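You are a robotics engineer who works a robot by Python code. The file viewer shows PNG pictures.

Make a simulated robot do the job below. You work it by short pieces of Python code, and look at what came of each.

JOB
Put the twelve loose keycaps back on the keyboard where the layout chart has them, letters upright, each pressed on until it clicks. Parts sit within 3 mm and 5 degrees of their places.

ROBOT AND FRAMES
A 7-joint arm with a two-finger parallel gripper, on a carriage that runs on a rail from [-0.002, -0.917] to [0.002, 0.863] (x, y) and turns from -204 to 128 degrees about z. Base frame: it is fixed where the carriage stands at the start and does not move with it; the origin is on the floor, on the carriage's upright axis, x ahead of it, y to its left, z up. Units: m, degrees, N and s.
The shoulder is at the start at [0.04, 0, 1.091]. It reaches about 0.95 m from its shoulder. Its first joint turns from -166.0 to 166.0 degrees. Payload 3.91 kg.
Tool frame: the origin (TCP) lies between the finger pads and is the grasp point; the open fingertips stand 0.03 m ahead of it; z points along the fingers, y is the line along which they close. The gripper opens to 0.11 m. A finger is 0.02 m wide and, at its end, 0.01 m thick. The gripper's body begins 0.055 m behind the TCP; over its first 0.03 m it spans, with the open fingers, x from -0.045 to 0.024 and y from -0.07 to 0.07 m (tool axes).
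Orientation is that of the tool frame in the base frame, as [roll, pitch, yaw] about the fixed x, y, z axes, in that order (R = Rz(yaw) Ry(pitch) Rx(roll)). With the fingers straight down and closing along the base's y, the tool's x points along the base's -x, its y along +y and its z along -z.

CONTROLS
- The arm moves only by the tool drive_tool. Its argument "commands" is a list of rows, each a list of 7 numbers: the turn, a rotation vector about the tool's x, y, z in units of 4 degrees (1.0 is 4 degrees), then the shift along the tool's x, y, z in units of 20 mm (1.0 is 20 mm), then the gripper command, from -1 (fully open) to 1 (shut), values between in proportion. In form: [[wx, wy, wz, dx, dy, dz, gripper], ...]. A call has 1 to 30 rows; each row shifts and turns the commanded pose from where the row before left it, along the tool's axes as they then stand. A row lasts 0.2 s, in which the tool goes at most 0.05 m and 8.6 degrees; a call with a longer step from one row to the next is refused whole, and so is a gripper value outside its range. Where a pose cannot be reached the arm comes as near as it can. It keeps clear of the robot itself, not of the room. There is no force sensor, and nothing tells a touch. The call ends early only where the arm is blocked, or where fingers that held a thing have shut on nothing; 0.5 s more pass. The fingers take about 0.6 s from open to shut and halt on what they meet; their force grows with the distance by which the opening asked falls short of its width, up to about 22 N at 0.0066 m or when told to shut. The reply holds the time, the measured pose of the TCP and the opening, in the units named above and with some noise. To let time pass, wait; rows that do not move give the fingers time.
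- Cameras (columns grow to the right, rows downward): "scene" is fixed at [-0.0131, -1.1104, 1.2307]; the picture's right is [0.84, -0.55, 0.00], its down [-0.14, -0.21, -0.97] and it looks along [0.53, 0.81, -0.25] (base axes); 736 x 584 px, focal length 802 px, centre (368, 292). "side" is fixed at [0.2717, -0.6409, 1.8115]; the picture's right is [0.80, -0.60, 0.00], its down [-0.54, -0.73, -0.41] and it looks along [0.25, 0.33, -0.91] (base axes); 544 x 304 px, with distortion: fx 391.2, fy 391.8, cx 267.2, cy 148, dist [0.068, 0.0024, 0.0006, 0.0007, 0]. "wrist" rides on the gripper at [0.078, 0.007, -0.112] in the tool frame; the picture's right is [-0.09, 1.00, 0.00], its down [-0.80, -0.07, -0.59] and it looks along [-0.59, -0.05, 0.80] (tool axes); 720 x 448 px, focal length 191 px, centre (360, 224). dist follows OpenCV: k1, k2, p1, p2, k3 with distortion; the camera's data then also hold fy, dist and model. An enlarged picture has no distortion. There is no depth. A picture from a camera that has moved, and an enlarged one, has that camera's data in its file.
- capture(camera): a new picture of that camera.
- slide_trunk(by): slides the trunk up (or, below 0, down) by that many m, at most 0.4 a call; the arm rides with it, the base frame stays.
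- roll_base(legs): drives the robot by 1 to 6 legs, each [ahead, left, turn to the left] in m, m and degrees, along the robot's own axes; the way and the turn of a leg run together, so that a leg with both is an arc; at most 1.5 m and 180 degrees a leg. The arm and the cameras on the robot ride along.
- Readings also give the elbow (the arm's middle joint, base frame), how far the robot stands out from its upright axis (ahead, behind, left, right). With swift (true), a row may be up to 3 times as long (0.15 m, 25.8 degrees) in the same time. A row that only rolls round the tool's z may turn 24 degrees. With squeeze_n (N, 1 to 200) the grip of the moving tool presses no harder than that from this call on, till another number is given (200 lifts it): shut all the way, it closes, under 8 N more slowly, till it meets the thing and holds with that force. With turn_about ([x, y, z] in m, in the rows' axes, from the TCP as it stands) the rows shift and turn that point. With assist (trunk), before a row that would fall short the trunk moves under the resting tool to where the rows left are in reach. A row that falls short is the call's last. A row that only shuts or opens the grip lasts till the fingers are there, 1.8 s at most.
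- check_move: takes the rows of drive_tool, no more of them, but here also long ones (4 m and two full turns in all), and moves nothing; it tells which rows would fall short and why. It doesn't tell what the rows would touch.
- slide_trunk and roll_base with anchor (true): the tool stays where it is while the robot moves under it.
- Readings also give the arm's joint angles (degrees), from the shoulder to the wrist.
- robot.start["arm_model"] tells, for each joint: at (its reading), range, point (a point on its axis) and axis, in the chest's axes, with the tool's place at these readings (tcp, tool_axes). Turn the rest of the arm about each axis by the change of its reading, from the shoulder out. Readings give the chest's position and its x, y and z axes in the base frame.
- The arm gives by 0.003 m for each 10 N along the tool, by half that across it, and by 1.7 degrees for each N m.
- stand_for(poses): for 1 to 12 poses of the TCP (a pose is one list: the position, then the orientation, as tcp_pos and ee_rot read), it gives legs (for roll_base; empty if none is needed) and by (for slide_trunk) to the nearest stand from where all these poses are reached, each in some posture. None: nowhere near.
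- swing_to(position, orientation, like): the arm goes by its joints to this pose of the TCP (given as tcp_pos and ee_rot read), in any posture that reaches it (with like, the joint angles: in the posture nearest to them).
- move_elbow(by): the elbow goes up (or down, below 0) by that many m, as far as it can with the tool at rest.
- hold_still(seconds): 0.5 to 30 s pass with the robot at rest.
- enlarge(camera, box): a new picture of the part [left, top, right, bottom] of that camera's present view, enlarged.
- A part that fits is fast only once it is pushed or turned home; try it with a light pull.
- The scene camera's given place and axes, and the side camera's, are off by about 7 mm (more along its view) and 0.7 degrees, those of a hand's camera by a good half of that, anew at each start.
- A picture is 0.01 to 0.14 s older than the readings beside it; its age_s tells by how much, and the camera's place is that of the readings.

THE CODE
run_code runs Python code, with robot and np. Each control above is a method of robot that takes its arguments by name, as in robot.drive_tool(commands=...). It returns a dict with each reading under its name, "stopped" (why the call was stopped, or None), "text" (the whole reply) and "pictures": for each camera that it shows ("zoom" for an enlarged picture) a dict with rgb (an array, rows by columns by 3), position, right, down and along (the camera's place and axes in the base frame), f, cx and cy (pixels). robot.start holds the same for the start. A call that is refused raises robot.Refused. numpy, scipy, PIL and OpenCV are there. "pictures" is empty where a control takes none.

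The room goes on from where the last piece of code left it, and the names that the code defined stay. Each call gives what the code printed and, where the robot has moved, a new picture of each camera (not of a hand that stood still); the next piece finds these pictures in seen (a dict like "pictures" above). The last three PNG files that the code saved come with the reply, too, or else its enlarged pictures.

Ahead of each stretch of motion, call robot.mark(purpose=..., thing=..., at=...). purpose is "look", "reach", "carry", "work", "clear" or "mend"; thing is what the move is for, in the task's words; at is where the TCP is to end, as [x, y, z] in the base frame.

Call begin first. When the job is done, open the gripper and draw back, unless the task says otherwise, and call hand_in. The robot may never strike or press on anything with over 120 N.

Request:
begin()

```text
The code runs in /workdir/runs/start0.
clock: 0.0
tcp_pos: [0.1567, -0.3751, 1.0894]
ee_rot: [180.0, 0.1, -180.0]
gripper_width: 0.1103
joint angles: [37.3, 6.8, -37.7, 118.5, 5.0, 56.2, -77.7]
elbow: [0.0882, -0.064, 1.4645]
trunk travel left (down, up): [-0.536, 0.054]
robot x, y, heading: [0.0002, 0.0035, 0.1]
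stands out: [0.209, 0.209, 1.074, 1.127]
chest position: [-0.0005, 0.0002, 1.0894]
chest axes: [[1.0, 0.0, 0.0], [0.0, 1.0, 0.0], [0.0, 0.0, 1.0]]
at 0 s; pictures: scene, wrist, side
```

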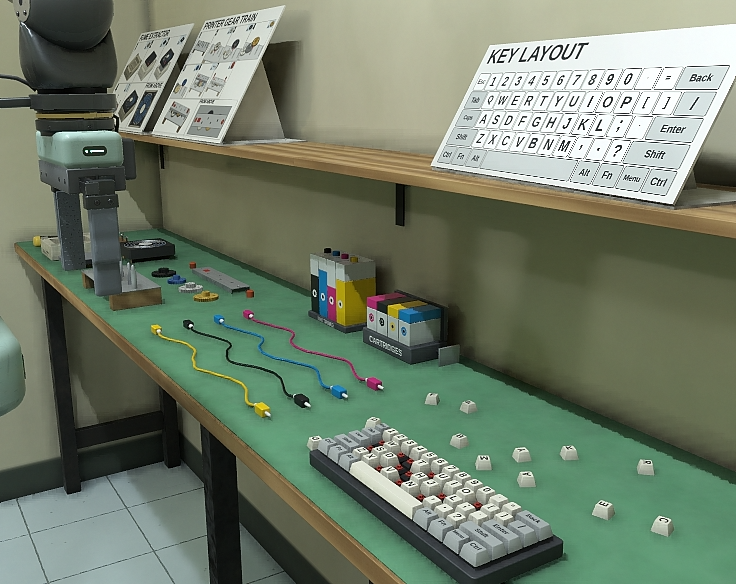

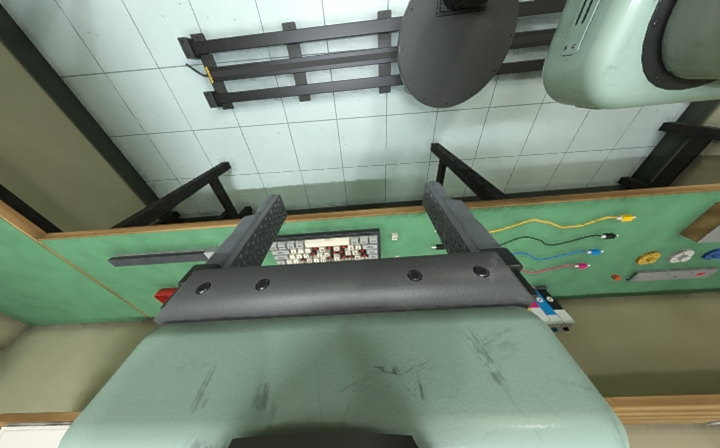

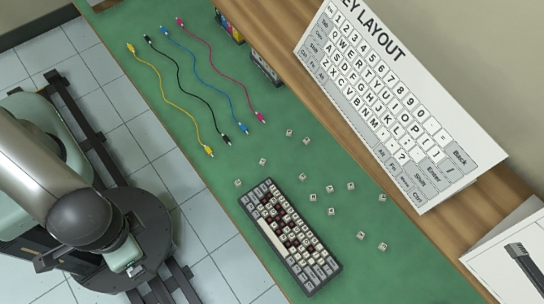

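```python
from PIL import Image
import cv2, json
print(robot.start.keys())
print(robot.start['arm_model'])
for k,p in robot.start['pictures'].items():
    print(k,{a:b for a,b in p.items() if a!='rgb'})
def save(p,name):
    Image.fromarray(np.asarray(p['rgb']).astype(np.uint8)).save(name)
r=robot.enlarge(camera='scene',box=[420,10,736,220]); z=r['pictures']['zoom']; print({a:b for a,b in z.items() if a!='rgb'}, z['rgb'].shape); save(z,'a.png')
r=robot.enlarge(camera='scene',box=[290,380,690,584]); z=r['pictures']['zoom']; save(z,'b.png')
r=robot.enlarge(camera='side',box=[220,115,400,304]); z=r['pictures']['zoom']; save(z,'c.png');print({a:b for a,b in z.items() if a!='rgb'}, z['rgb'].shape)
```

```text
dict_keys(['stopped', 'text', 'clock', 'tcp_pos', 'ee_rot', 'gripper_width', 'joint angles', 'elbow', 'trunk travel left (down, up)', 'robot x, y, heading', 'stands out', 'chest position', 'chest axes', 'pictures', 'arm_model'])
{'at': [37.33, 6.84, -37.75, 118.46, 5.03, 56.23, -77.69], 'range': [[-164.0, 164.0], [-84.0, 118.0], [-147.0, 147.0], [2.0, 147.0], [-164.0, 164.0], [-115.0, 115.0], [-172.0, 172.0]], 'point': [[0.04, 0.0, -0.16], [0.04, 0.0, 0.0], [0.0508, -0.0082, 0.1132], [0.0856, -0.0639, 0.3737], [0.1137, -0.1772, 0.341], [0.1571, -0.376, 0.2049], [0.1571, -0.3759, 0.1349]], 'axis': [[0.0, 0.0, -1.0], [0.6065, 0.7951, 0.0], [0.0948, -0.0723, 0.9929], [0.9628, 0.2601, -0.073], [0.1772, -0.8121, -0.556], [0.977, 0.2132, 0.0], [0.0, 0.0001, -1.0]], 'slides': [False, False, False, False, False, False, False], 'tcp': [0.1571, -0.3759, -0.0001], 'tool_axes': [[-1.0, -0.0001, 0.0], [-0.0001, 1.0, 0.0001], [0.0, 0.0001, -1.0]]}
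scene {'position': array([-0.0131, -1.1104,  1.2307]), 'right': array([ 0.8351, -0.5501,  0.    ]), 'down': array([-0.136 , -0.2065, -0.969 ]), 'along': array([ 0.5331,  0.8091, -0.2473]), 'f': 802.3, 'cx': 368.0, 'cy': 292.0, 'age_s': 0.113}
wrist {'position': array([ 0.0784, -0.3681,  1.2009]), 'right': array([ 8.690e-02,  9.962e-01, -2.000e-04]), 'down': array([ 0.8006, -0.0698,  0.5951]), 'along': array([ 0.5928, -0.0519, -0.8036]), 'f': 190.8, 'cx': 360.0, 'cy': 224.0, 'age_s': 0.025}
side {'position': array([ 0.2717, -0.6409,  1.8115]), 'right': array([ 0.801 , -0.5986,  0.    ]), 'down': array([-0.5447, -0.7288, -0.4149]), 'along': array([ 0.2483,  0.3323, -0.9099]), 'f': 391.2, 'cx': 267.2, 'cy': 148.0, 'fy': 391.8, 'dist': array([0.068 , 0.0024, 0.0006, 0.0007, 0.    ]), 'model': 'radial', 'age_s': 0.082}
{'position': array([-0.0131, -1.1104,  1.2307]), 'right': array([ 0.8351, -0.5501,  0.    ]), 'down': array([-0.136 , -0.2065, -0.969 ]), 'along': array([ 0.5331,  0.8091, -0.2473]), 'f': 1868.6, 'cx': -121.1, 'cy': 680.1, 'age_s': 0.113} (584, 736, 3)
{'position': array([ 0.2717, -0.6409,  1.8115]), 'right': array([ 0.801 , -0.5986,  0.    ]), 'down': array([-0.5447, -0.7288, -0.4149]), 'along': array([ 0.2483,  0.3323, -0.9099]), 'f': 643.1, 'cx': 202.5, 'cy': 54.1, 'age_s': 0.082} (307, 544, 3)
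at 0 s; pictures: a.png, b.png, c.png
```

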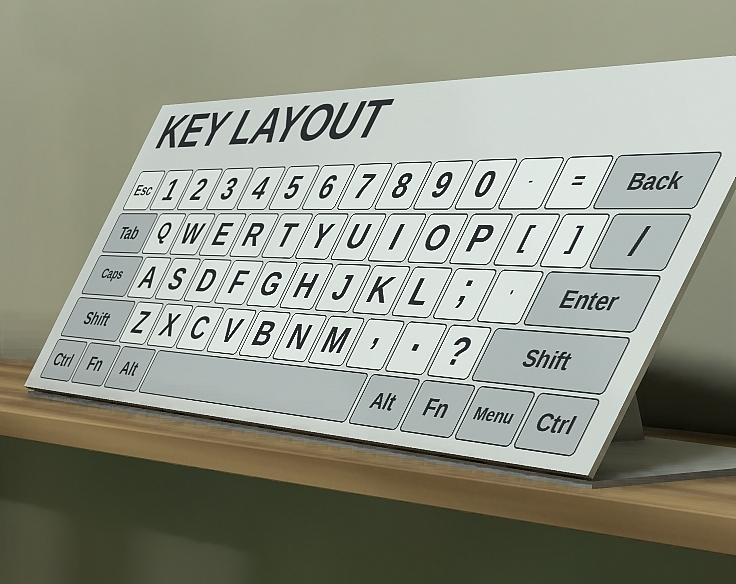

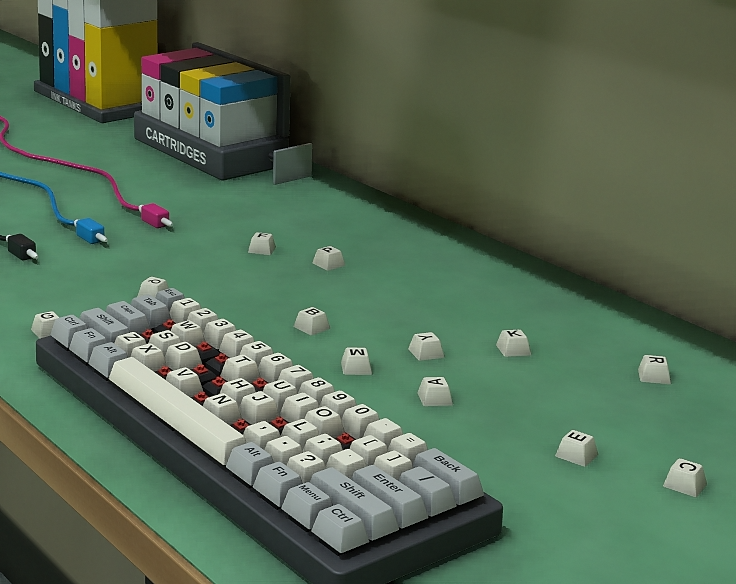

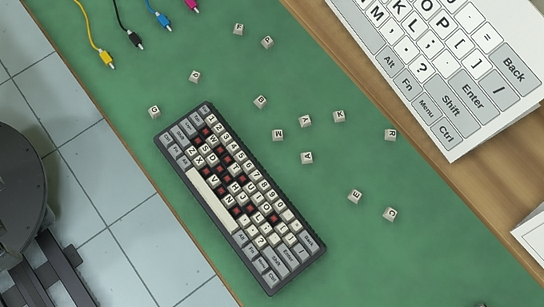

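```python
def zoom(cam,cx,cy,k=6,name=None):
    W,H={'scene':(736,584),'side':(544,304),'wrist':(720,448)}[cam]
    w,h=W/k,H/k
    l=min(max(cx-w/2,0),W-w); t=min(max(cy-h/2,0),H-h)
    z=robot.enlarge(camera=cam,box=[l,t,l+w,t+h])['pictures']['zoom']
    if name: save(z,name)
    return z
def up(p,name,k=2):
    a=np.asarray(p['rgb']).astype(np.uint8)
    Image.fromarray(cv2.resize(a,None,fx=k,fy=k,interpolation=cv2.INTER_CUBIC)).save(name)
Z={}
Z['s1']=zoom('scene',375,455,5,'a.png')
Z['s2']=zoom('scene',470,510,4,'b.png')
Z['d1']=zoom('side',272,212,5); up(Z['d1'],'c.png')
for k,z in Z.items(): print(k,{a:b for a,b in z.items() if a in('f','cx','cy')}, z['rgb'].shape)
```

```text
s1 {'f': 4011.3, 'cx': 333.0, 'cy': -523.0} (584, 736, 3)
s2 {'f': 3209.1, 'cx': -40.0, 'cy': -580.0} (584, 736, 3)
d1 {'f': 1959.5, 'cx': 248.0, 'cy': -165.3} (307, 544, 3)
at 0 s; pictures: a.png, b.png, c.png
```

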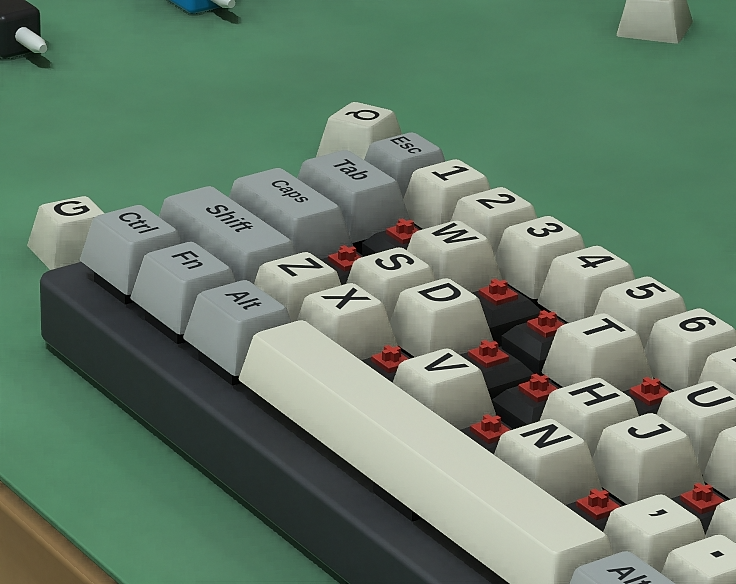

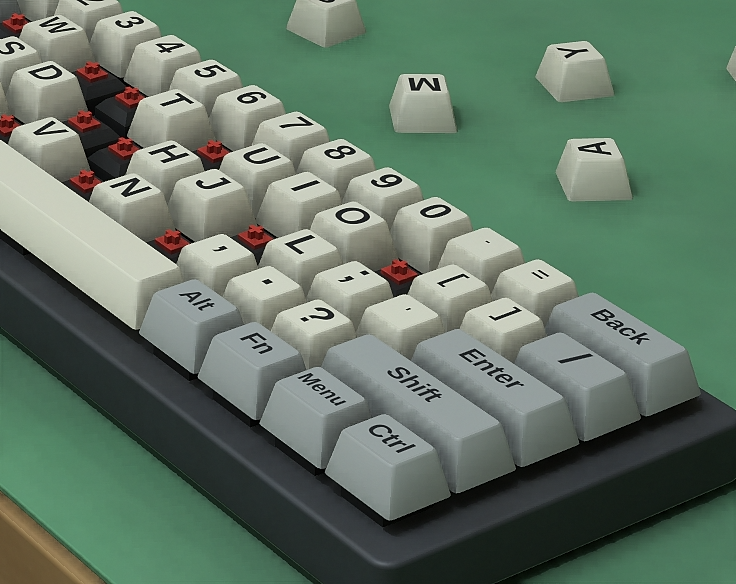

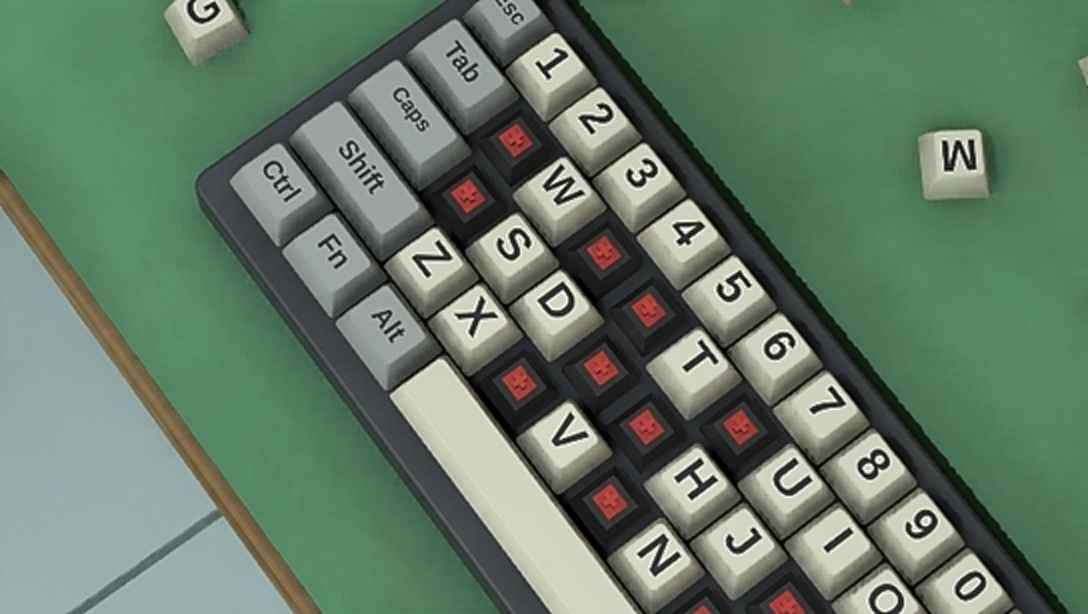

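```python
CAM0={k:robot.start['pictures'][k] for k in ('scene','side')}
def mosaic(cam,box,k=6,reps=1):
    # returns undistorted picture of virtual camera with f=k*f0
    p0=CAM0[cam]; f=p0['f']*k
    l,t,r,b=box
    W,H=int((r-l)*k),int((b-t)*k)
    cx=(p0['cx']-l)*k; cy=(p0['cy']-t)*k
    acc=np.zeros((H,W,3),np.float32); wt=np.zeros((H,W),np.float32)
    FW,FH={'scene':(736,584),'side':(544,304)}[cam]
    w,h=FW/k,FH/k
    nx=max(1,int(np.ceil((r-l-w)/(w*0.85)))+1); ny=max(1,int(np.ceil((b-t-h)/(h*0.85)))+1)
    for x in (np.linspace(l+w/2,r-w/2,nx) if nx>1 else [(l+r)/2]):
        for y in (np.linspace(t+h/2,b-h/2,ny) if ny>1 else [(t+b)/2]):
          for _ in range(reps):
            z=zoom(cam,x,y,k)
            s=f/z['f']
            # continuous coords, pixel centre at i+0.5
            M=np.array([[s,0,cx-s*z['cx']+0.5*s-0.5],[0,s,cy-s*z['cy']+0.5*s-0.5]])
            a=np.asarray(z['rgb']).astype(np.float32)
            m=np.zeros(a.shape[:2],np.float32); m[3:-3,3:-3]=1
            mm=cv2.warpAffine(m,M,(W,H))
            acc+=cv2.warpAffine(a,M,(W,H),flags=cv2.INTER_CUBIC)*mm[...,None]; wt+=mm
    img=(acc/np.maximum(wt,1e-6)[...,None]).clip(0,255).astype(np.uint8)
    return dict(rgb=img,f=f,cx=cx,cy=cy,cam=cam,**{a:np.array(p0[a]) for a in('position','right','down','along')})
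import time; t=time.time()
MS=mosaic('scene',[295,380,690,584]); print(time.time()-t)
MD=mosaic('side',[222,118,400,304]); print(time.time()-t)
save(MS,'ms.png'); save(MD,'md.png')
```

```text
8.89572787284851
16.283575296401978
at 0 s; pictures: md.png
```

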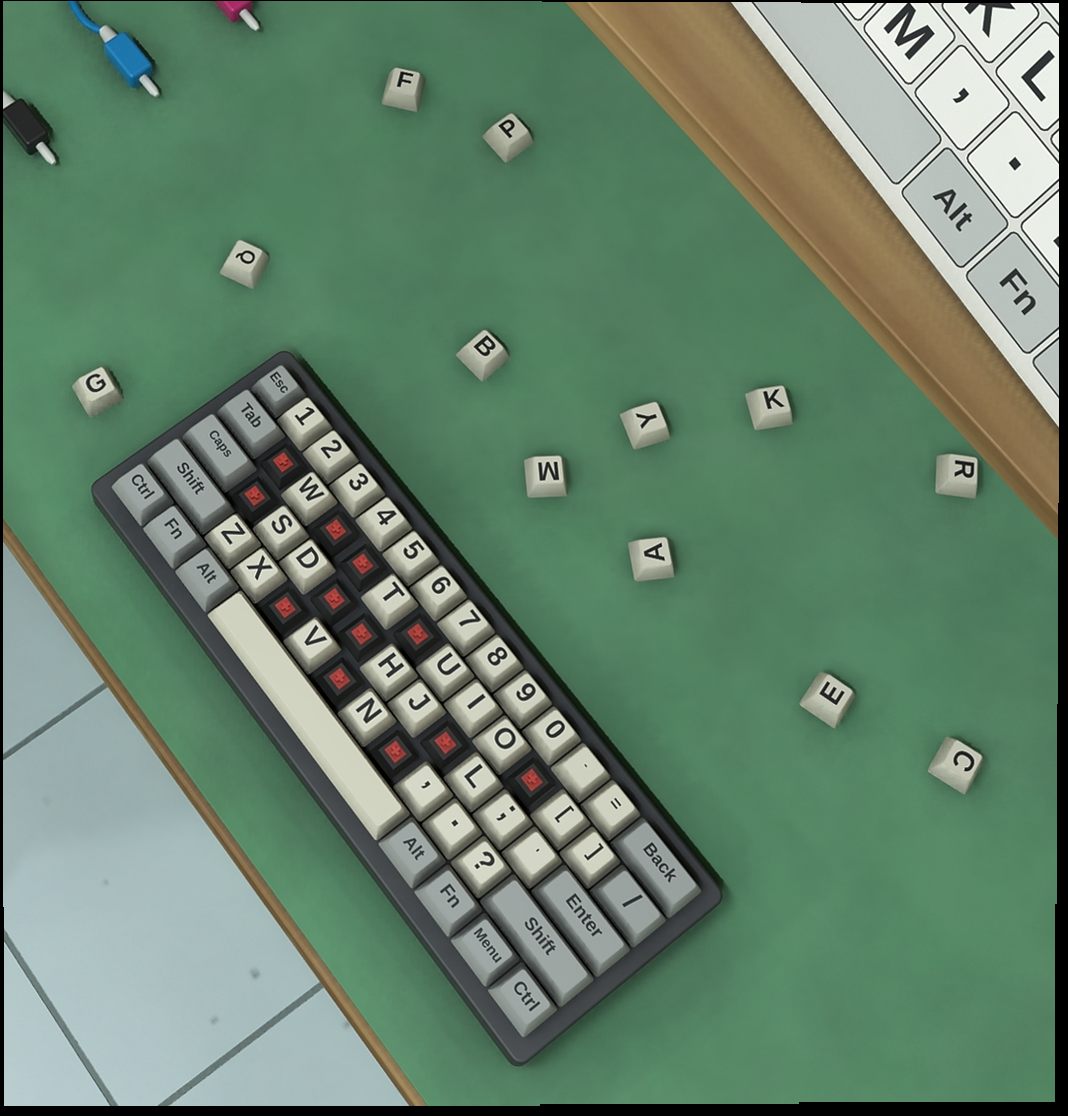

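View /workdir/runs/start0/ms.png

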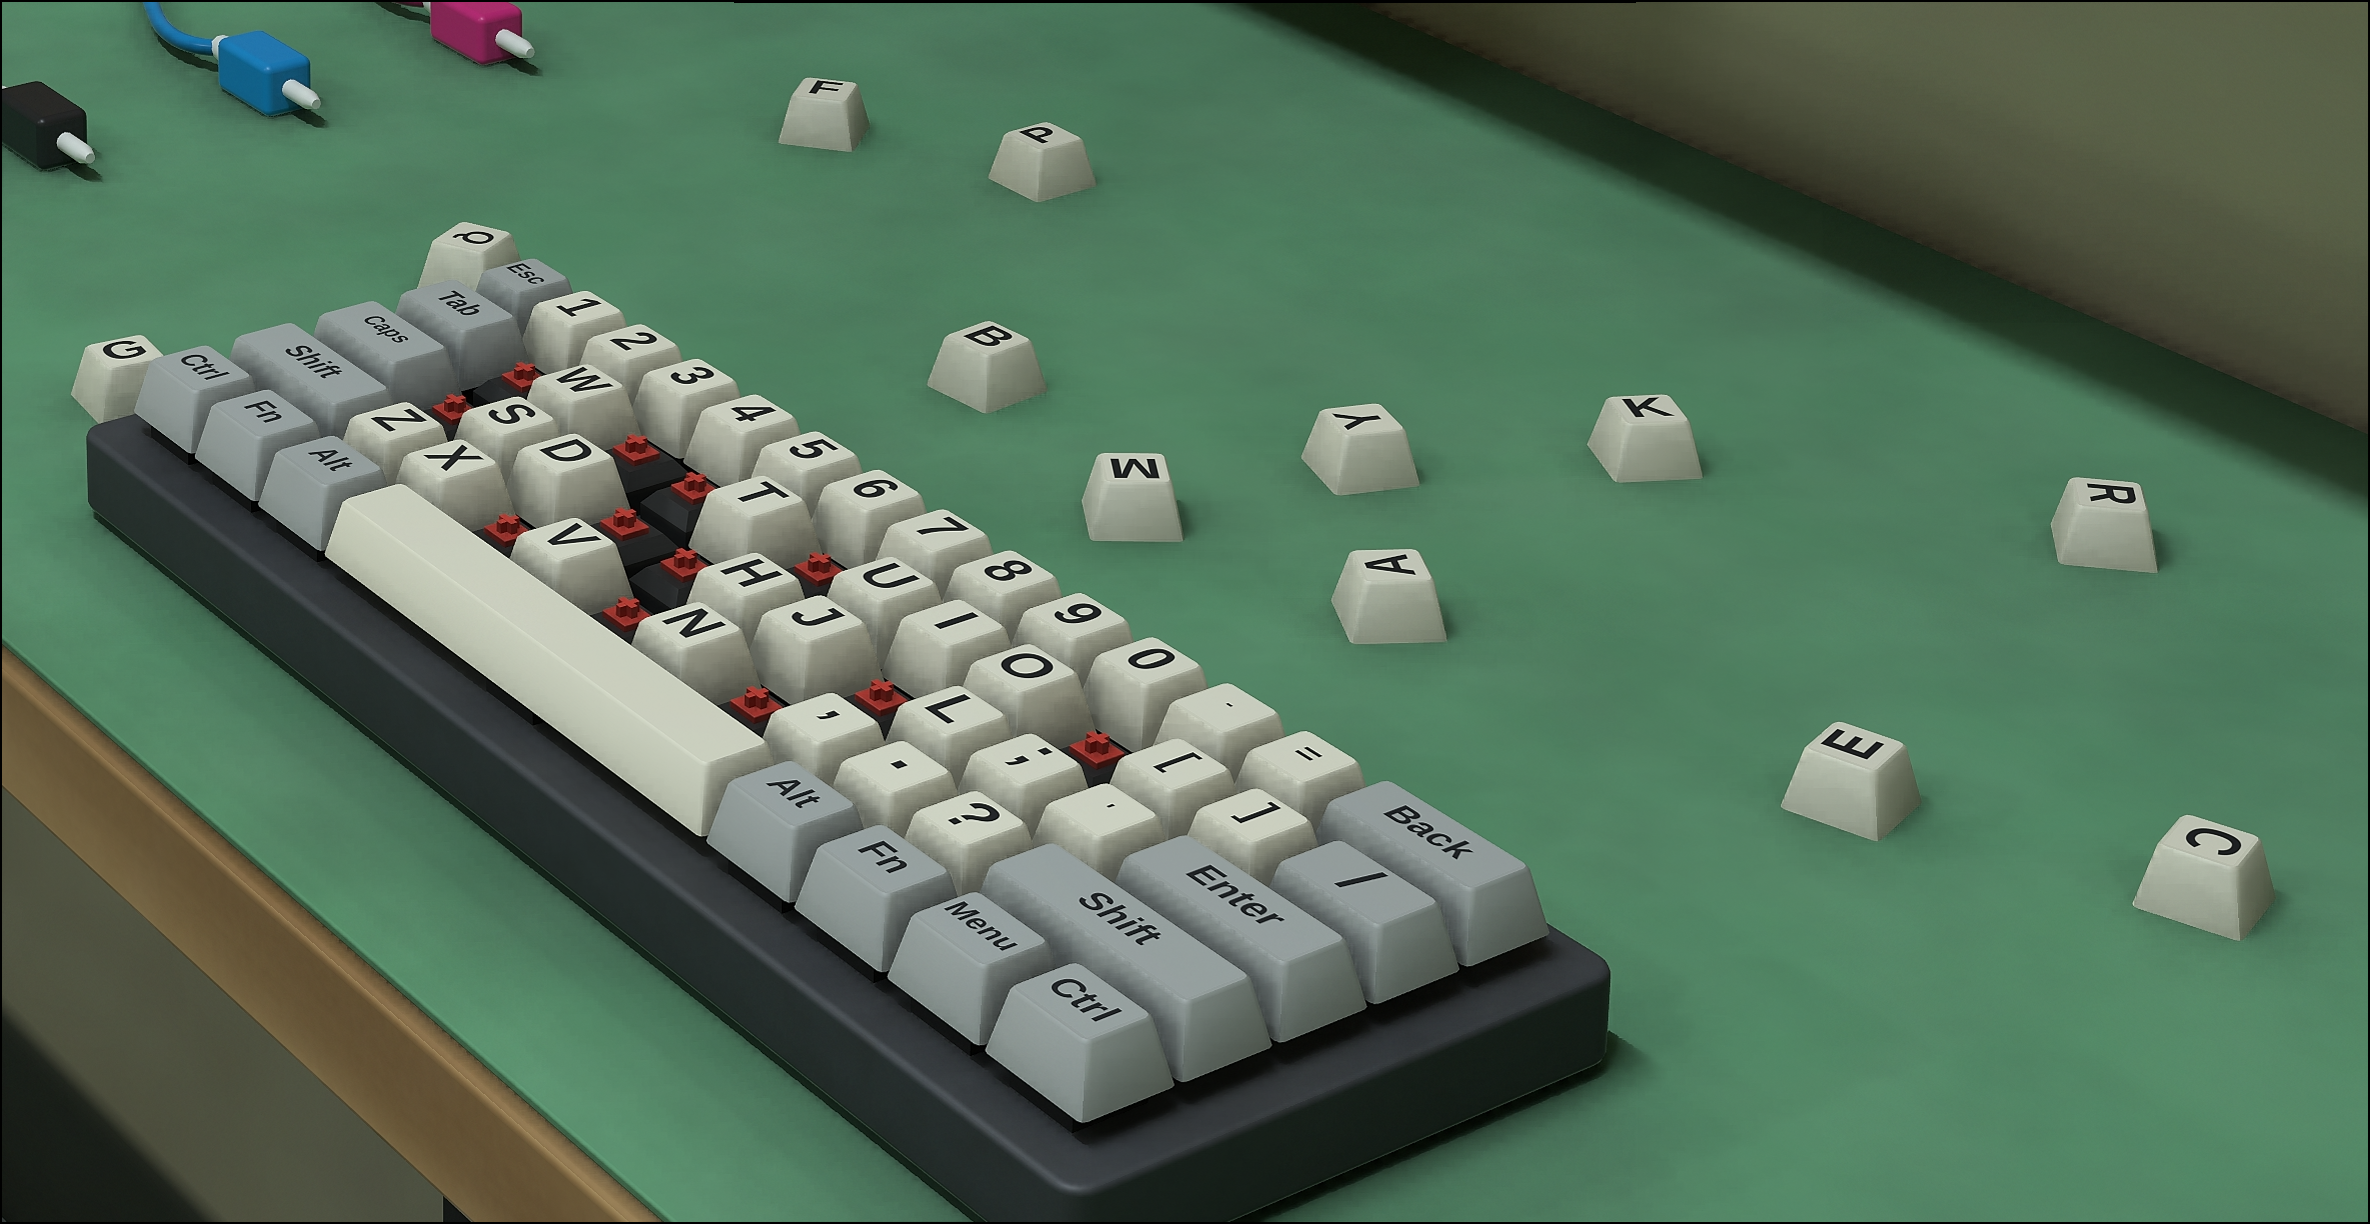

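```python
Z['f0']=zoom('scene',90,240,5,'a.png')
Z['w0']=zoom('wrist',335,245,4); up(Z['w0'],'b.png',1.6)
Z['w1']=zoom('wrist',350,225,2.5); up(Z['w1'],'c.png',1.6)
print({a:b for a,b in Z['w0'].items() if a!='rgb'})
```

```text
{'position': array([ 0.0784, -0.3681,  1.2009]), 'right': array([ 8.690e-02,  9.962e-01, -2.000e-04]), 'down': array([ 0.8006, -0.0698,  0.5951]), 'along': array([ 0.5928, -0.0519, -0.8036]), 'f': 763.1, 'cx': 460.0, 'cy': 140.0, 'age_s': 0.025}
at 0 s; pictures: a.png, b.png, c.png
```

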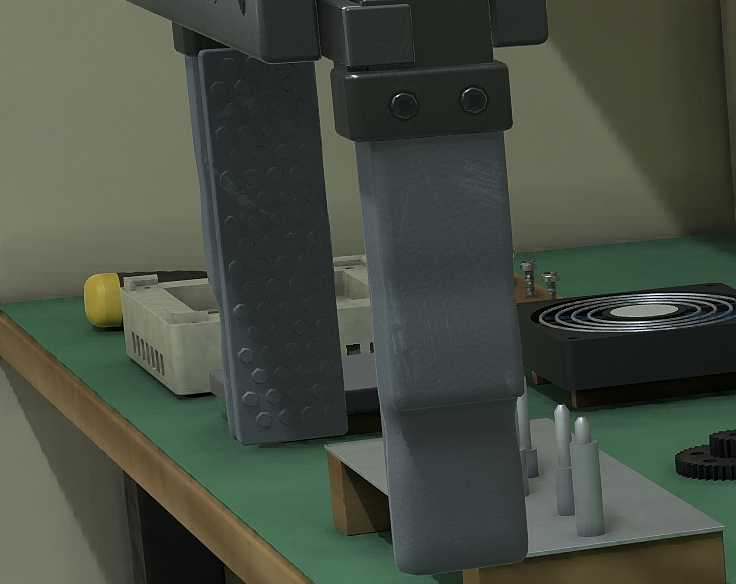

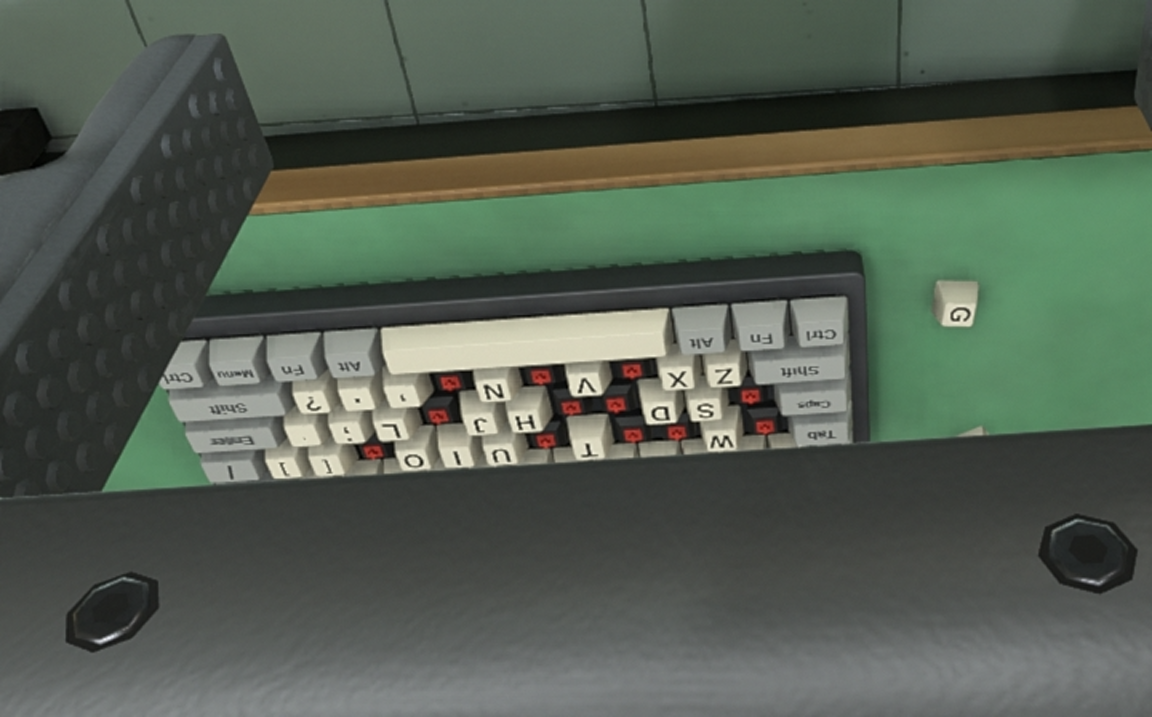

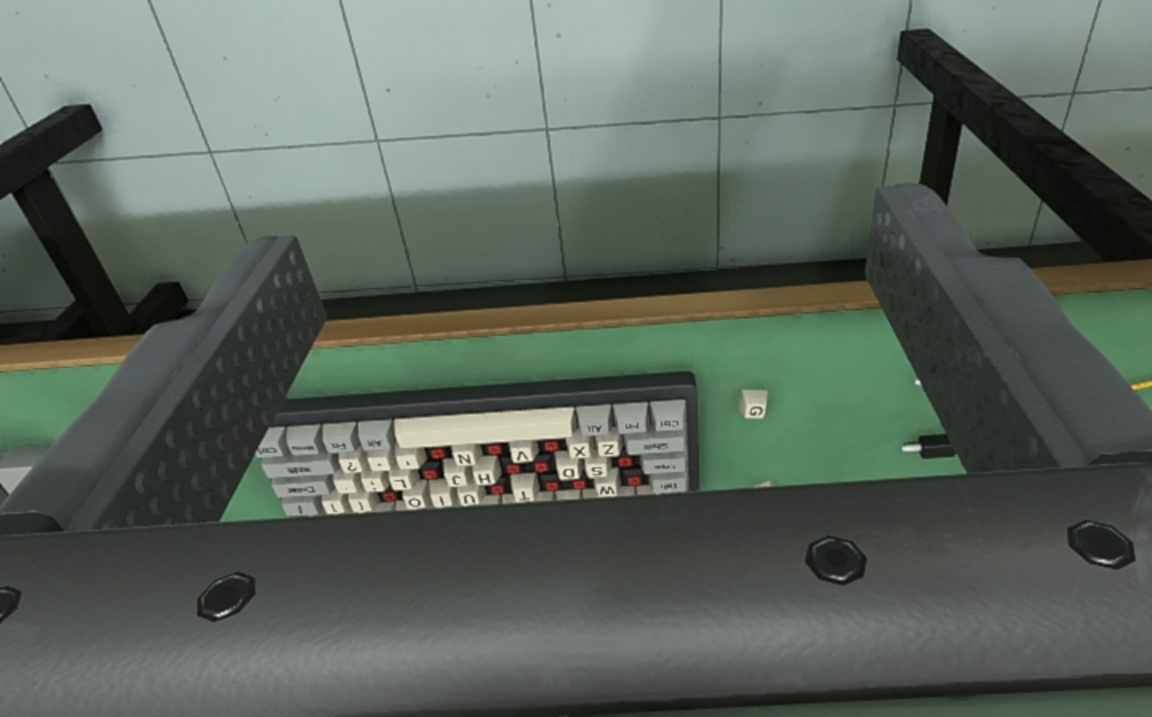

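```python
from scipy.spatial.transform import Rotation as Rot
from scipy.optimize import least_squares
np.set_printoptions(precision=4,suppress=True,linewidth=160)
def camR(p):
    R=np.array([p['right'],p['down'],p['along']],float).T
    U,_,V=np.linalg.svd(R); return U@V
def ray(p,u,v):
    d=camR(p)@np.array([(u-p['cx'])/p['f'],(v-p['cy'])/p['f'],1]); return np.array(p['position'],float),d/np.linalg.norm(d)
def proj(p,X):
    Y=(np.atleast_2d(X)-p['position'])@camR(p)
    return np.stack([p['cx']+p['f']*Y[:,0]/Y[:,2],p['cy']+p['f']*Y[:,1]/Y[:,2]],1)
def tri(rs):
    A=np.zeros((3,3));b=np.zeros(3)
    for o,d in rs:
        M=np.eye(3)-np.outer(d,d);A+=M;b+=M@o
    X=np.linalg.solve(A,b)
    return X,[np.linalg.norm(np.cross(X-o,d)) for o,d in rs]
def onz(p,u,v,z):
    o,d=ray(p,u,v); return o+d*(z-o[2])/d[2]
stS=dict(Q=(524,367),A=(453,399),E=(636,439),R=(694,477),F=(625,513),G=(685,553),Y=(819,558),C=(507,519),B=(627,602),M=(756,693),K=(881,686),P=(1097,738))
stD=dict(Q=(283,461),A=(254,495),E=(336,529),R=(363,563),F=(335,598),G=(362,633),Y=(418,633),C=(286,607),B=(340,677),M=(396,750),K=(446,742),P=(532,779))
for k in stS:
    X,e=tri([ray(MS,*stS[k]),ray(MD,*stD[k])]); print(k,X,np.round(e,4))
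cS=dict(G=(124,349),Q=(473,237),F=(826,88),P=(1040,134),B=(988,335),M=(1133,467),Y=(1359,418),K=(1645,408),A=(1388,564),R=(2107,493),E=(1853,744),C=(2212,840))
cD=dict(G=(96,383),Q=(245,257),F=(404,80),P=(509,127),B=(485,346),M=(548,470),Y=(647,417),K=(773,400),A=(655,552),R=(964,469),E=(832,692),C=(963,761))
for k in cS:
    X,e=tri([ray(MS,*cS[k]),ray(MD,*cD[k])]); print(k,X,np.round(e,4))
def crop(p,u,v,w,h,k):
    a=np.asarray(p['rgb']).astype(np.uint8)
    M=np.array([[k,0,-k*(u-w/2)+0.5*k-0.5],[0,k,-k*(v-h/2)+0.5*k-0.5]],float)
    return cv2.warpAffine(a,M,(int(w*k),int(h*k)),flags=cv2.INTER_CUBIC)
Image.fromarray(np.hstack([crop(MS,650,520,200,200,4),crop(MD,350,580,130,130,800/130)[:800,:800]])).save('a.png')
```

```text
Q [ 0.4683 -0.3976  0.8323] [0.0068 0.0068]
A [ 0.449  -0.4023  0.8324] [0.0066 0.0066]
E [ 0.468  -0.4355  0.8324] [0.0065 0.0065]
R [ 0.468  -0.4542  0.8322] [0.0063 0.0063]
F [ 0.4492 -0.459   0.8322] [0.0062 0.0062]
G [ 0.4491 -0.4777  0.8322] [0.0061 0.0061]
Y [ 0.468  -0.4919  0.8319] [0.0062 0.0062]
C [ 0.43   -0.4495  0.8324] [0.006 0.006]
B [ 0.4302 -0.4867  0.832 ] [0.0059 0.0059]
M [ 0.4302 -0.5244  0.8316] [0.0057 0.0057]
K [ 0.4488 -0.5344  0.8318] [0.0058 0.0058]
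P [ 0.4677 -0.5675  0.8317] [0.0059 0.0059]
G [ 0.4268 -0.3136  0.8146] [0.007 0.007]
Q [ 0.5174 -0.3049  0.8143] [0.0077 0.0077]
F [ 0.6332 -0.2776  0.8141] [0.0088 0.0088]
P [ 0.6572 -0.3266  0.8138] [0.0083 0.0083]
B [ 0.578  -0.405   0.8141] [0.0074 0.0074]
M [ 0.5633 -0.4669  0.8137] [0.007 0.007]
Y [ 0.6148 -0.4748  0.8135] [0.0074 0.0074]
K [ 0.6652 -0.5027  0.8134] [0.0075 0.0075]
A [ 0.5766 -0.5234  0.8134] [0.0066 0.0066]
R [ 0.7111 -0.5775  0.8132] [0.0072 0.0072]
E [ 0.597  -0.6151  0.8128] [0.0066 0.0066]
C [ 0.6211 -0.6698  0.8132] [0.0065 0.0065]
at 0 s; pictures: a.png
```

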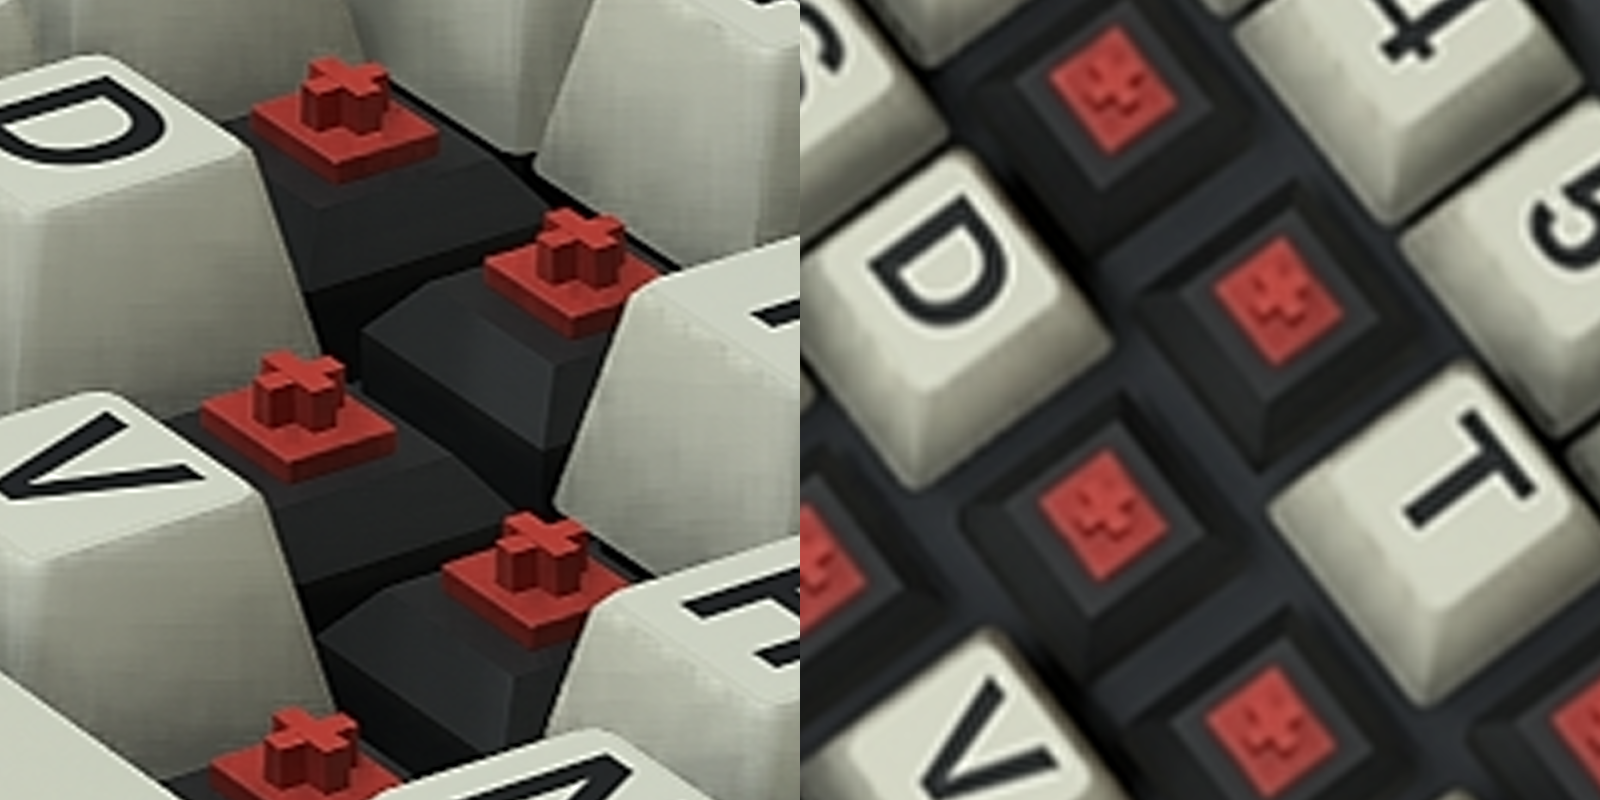

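```python
for i in range(3):
    r=robot.capture(camera='wrist'); print({k:v for k,v in r.items() if k!='pictures'}); print({a:b for a,b in r['pictures']['wrist'].items() if a!='rgb'})
Z['w6']=zoom('wrist',345,240,5); save(Z['w6'],'a.png')
Z['f6']=zoom('scene',90,252,6); up(Z['f6'],'b.png',2)
Z['d6']=zoom('side',120,262,4); up(Z['d6'],'c.png',2)
Z['wl']=zoom('wrist',265,215,6);Z['wr']=zoom('wrist',440,205,6)
print([m for m in dir(robot) if not m.startswith('_')])
```

```text
{'stopped': None, 'text': 'taken', 'taken': ''}
{'position': array([ 0.0784, -0.3681,  1.2009]), 'right': array([ 0.0869,  0.9962, -0.0002]), 'down': array([ 0.8006, -0.0698,  0.5951]), 'along': array([ 0.5928, -0.0519, -0.8036]), 'f': 190.8, 'cx': 360.0, 'cy': 224.0, 'age_s': 0.025}
{'stopped': None, 'text': 'taken', 'taken': ''}
{'position': array([ 0.0784, -0.3681,  1.2009]), 'right': array([ 0.0869,  0.9962, -0.0002]), 'down': array([ 0.8006, -0.0698,  0.5951]), 'along': array([ 0.5928, -0.0519, -0.8036]), 'f': 190.8, 'cx': 360.0, 'cy': 224.0, 'age_s': 0.025}
{'stopped': None, 'text': 'taken', 'taken': ''}
{'position': array([ 0.0784, -0.3681,  1.2009]), 'right': array([ 0.0869,  0.9962, -0.0002]), 'down': array([ 0.8006, -0.0698,  0.5951]), 'along': array([ 0.5928, -0.0519, -0.8036]), 'f': 190.8, 'cx': 360.0, 'cy': 224.0, 'age_s': 0.025}
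['Refused', 'start']
at 0 s; pictures: a.png, b.png, c.png
```

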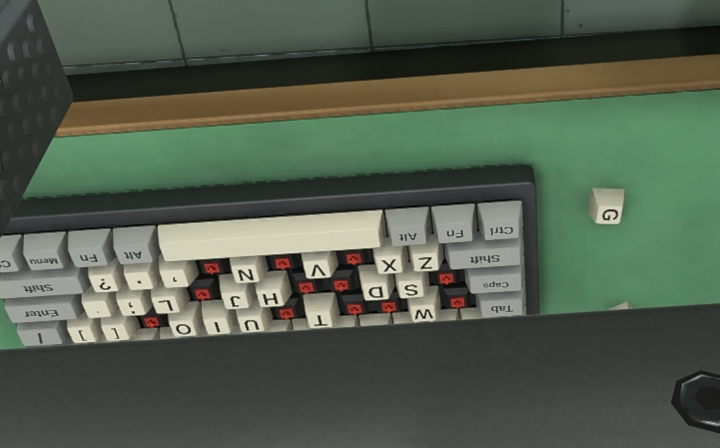

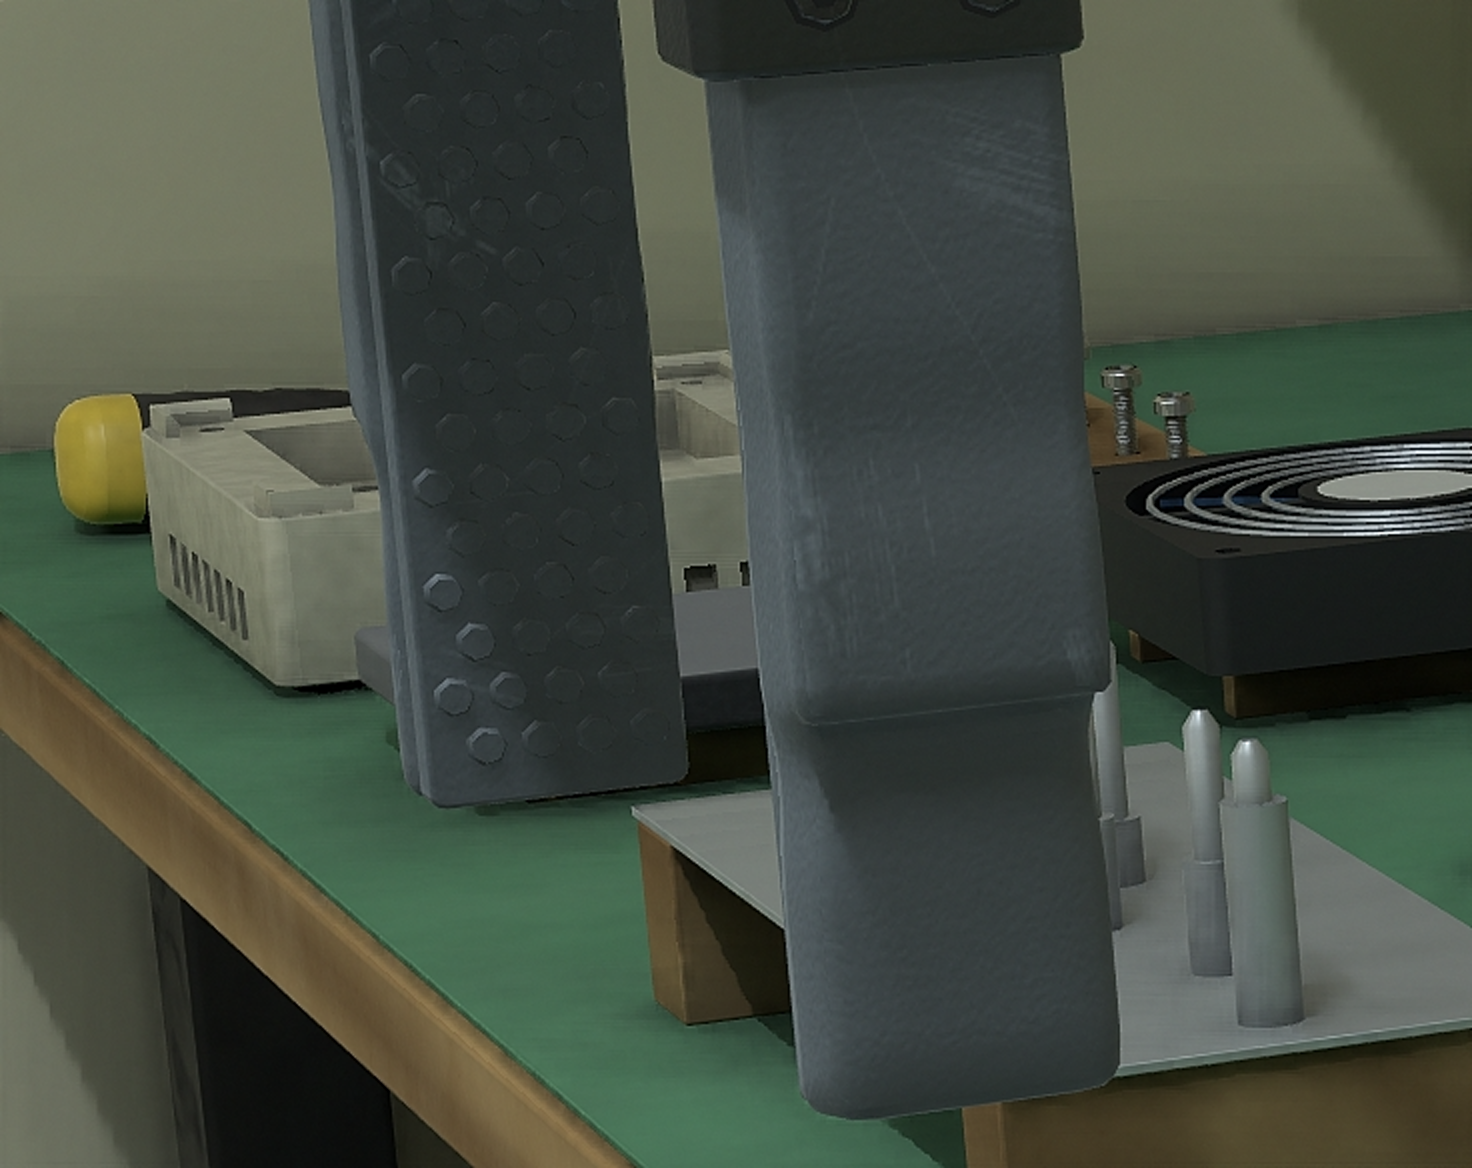

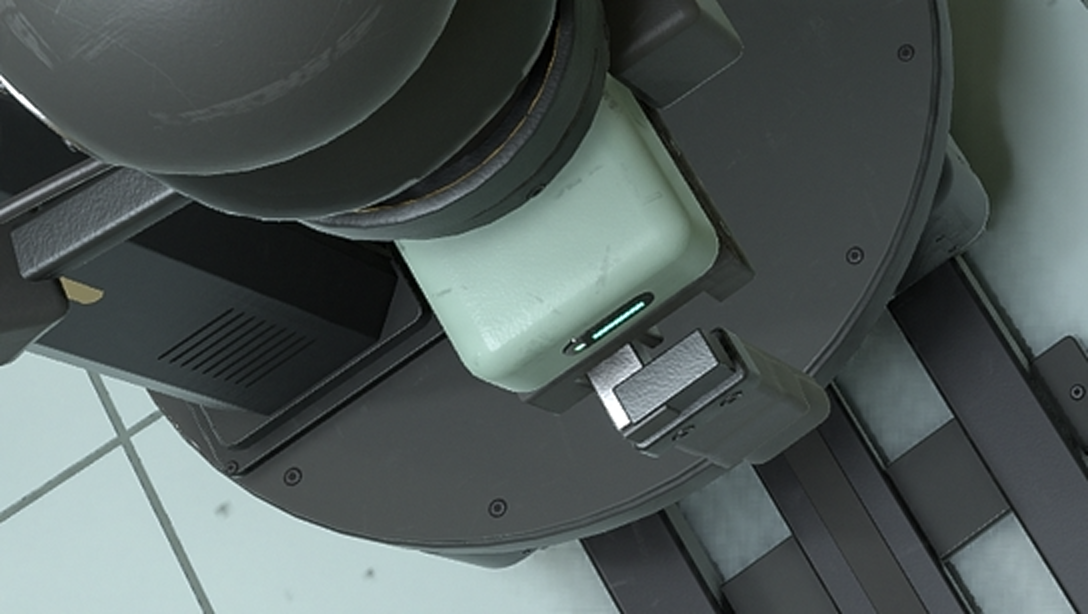

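```python
PITCH=0.01905
rows=[("1234567890-=",1.5,2),("QWERTYUIOP[]",2.0,1),("ASDFGHJKL;'",2.25,0),("ZXCVBNM,.?",2.75,-1)]
KEY={}
for s,u0,r_ in rows:
    for i,c in enumerate(s): KEY[c]=np.array([r_,-(u0+i-7.5)])
def Rz(a): return Rot.from_euler('z',a,degrees=True).as_matrix()
def eul(e): return Rot.from_euler('xyz',e,degrees=True).as_matrix()
Image.fromarray(crop(Z['w6'],305,290,360,110,4)).save('a.png')
Image.fromarray(np.hstack([Z['wl']['rgb'],Z['wr']['rgb']]).astype(np.uint8)).save('b.png')
T0=np.array(robot.start['tcp_pos']);R0=eul(robot.start['ee_rot'])
for sx in(-1,1):
  for sy in(-1,1):
    X=T0+R0@np.array([sx*0.01,sy*0.055,0.03])
    print(sx,sy,proj(Z['f6'],X)*2,proj(Z['wl'],X),proj(Z['wr'],X))
```

```text
-1 -1 [[ 939.5693 1077.78  ]] [[564.5265 216.2347]] [[-485.4735  276.2347]]
-1 1 [[549.1956 795.1476]] [[1318.5036  160.3891]] [[268.5036 220.3891]]
1 -1 [[ 653.4123 1117.0816]] [[524.4339  95.0553]] [[-525.5661  155.0553]]
1 1 [[290.8222 825.9635]] [[1335.6701   30.2994]] [[285.6701  90.2994]]
at 0 s; pictures: a.png, b.png
```

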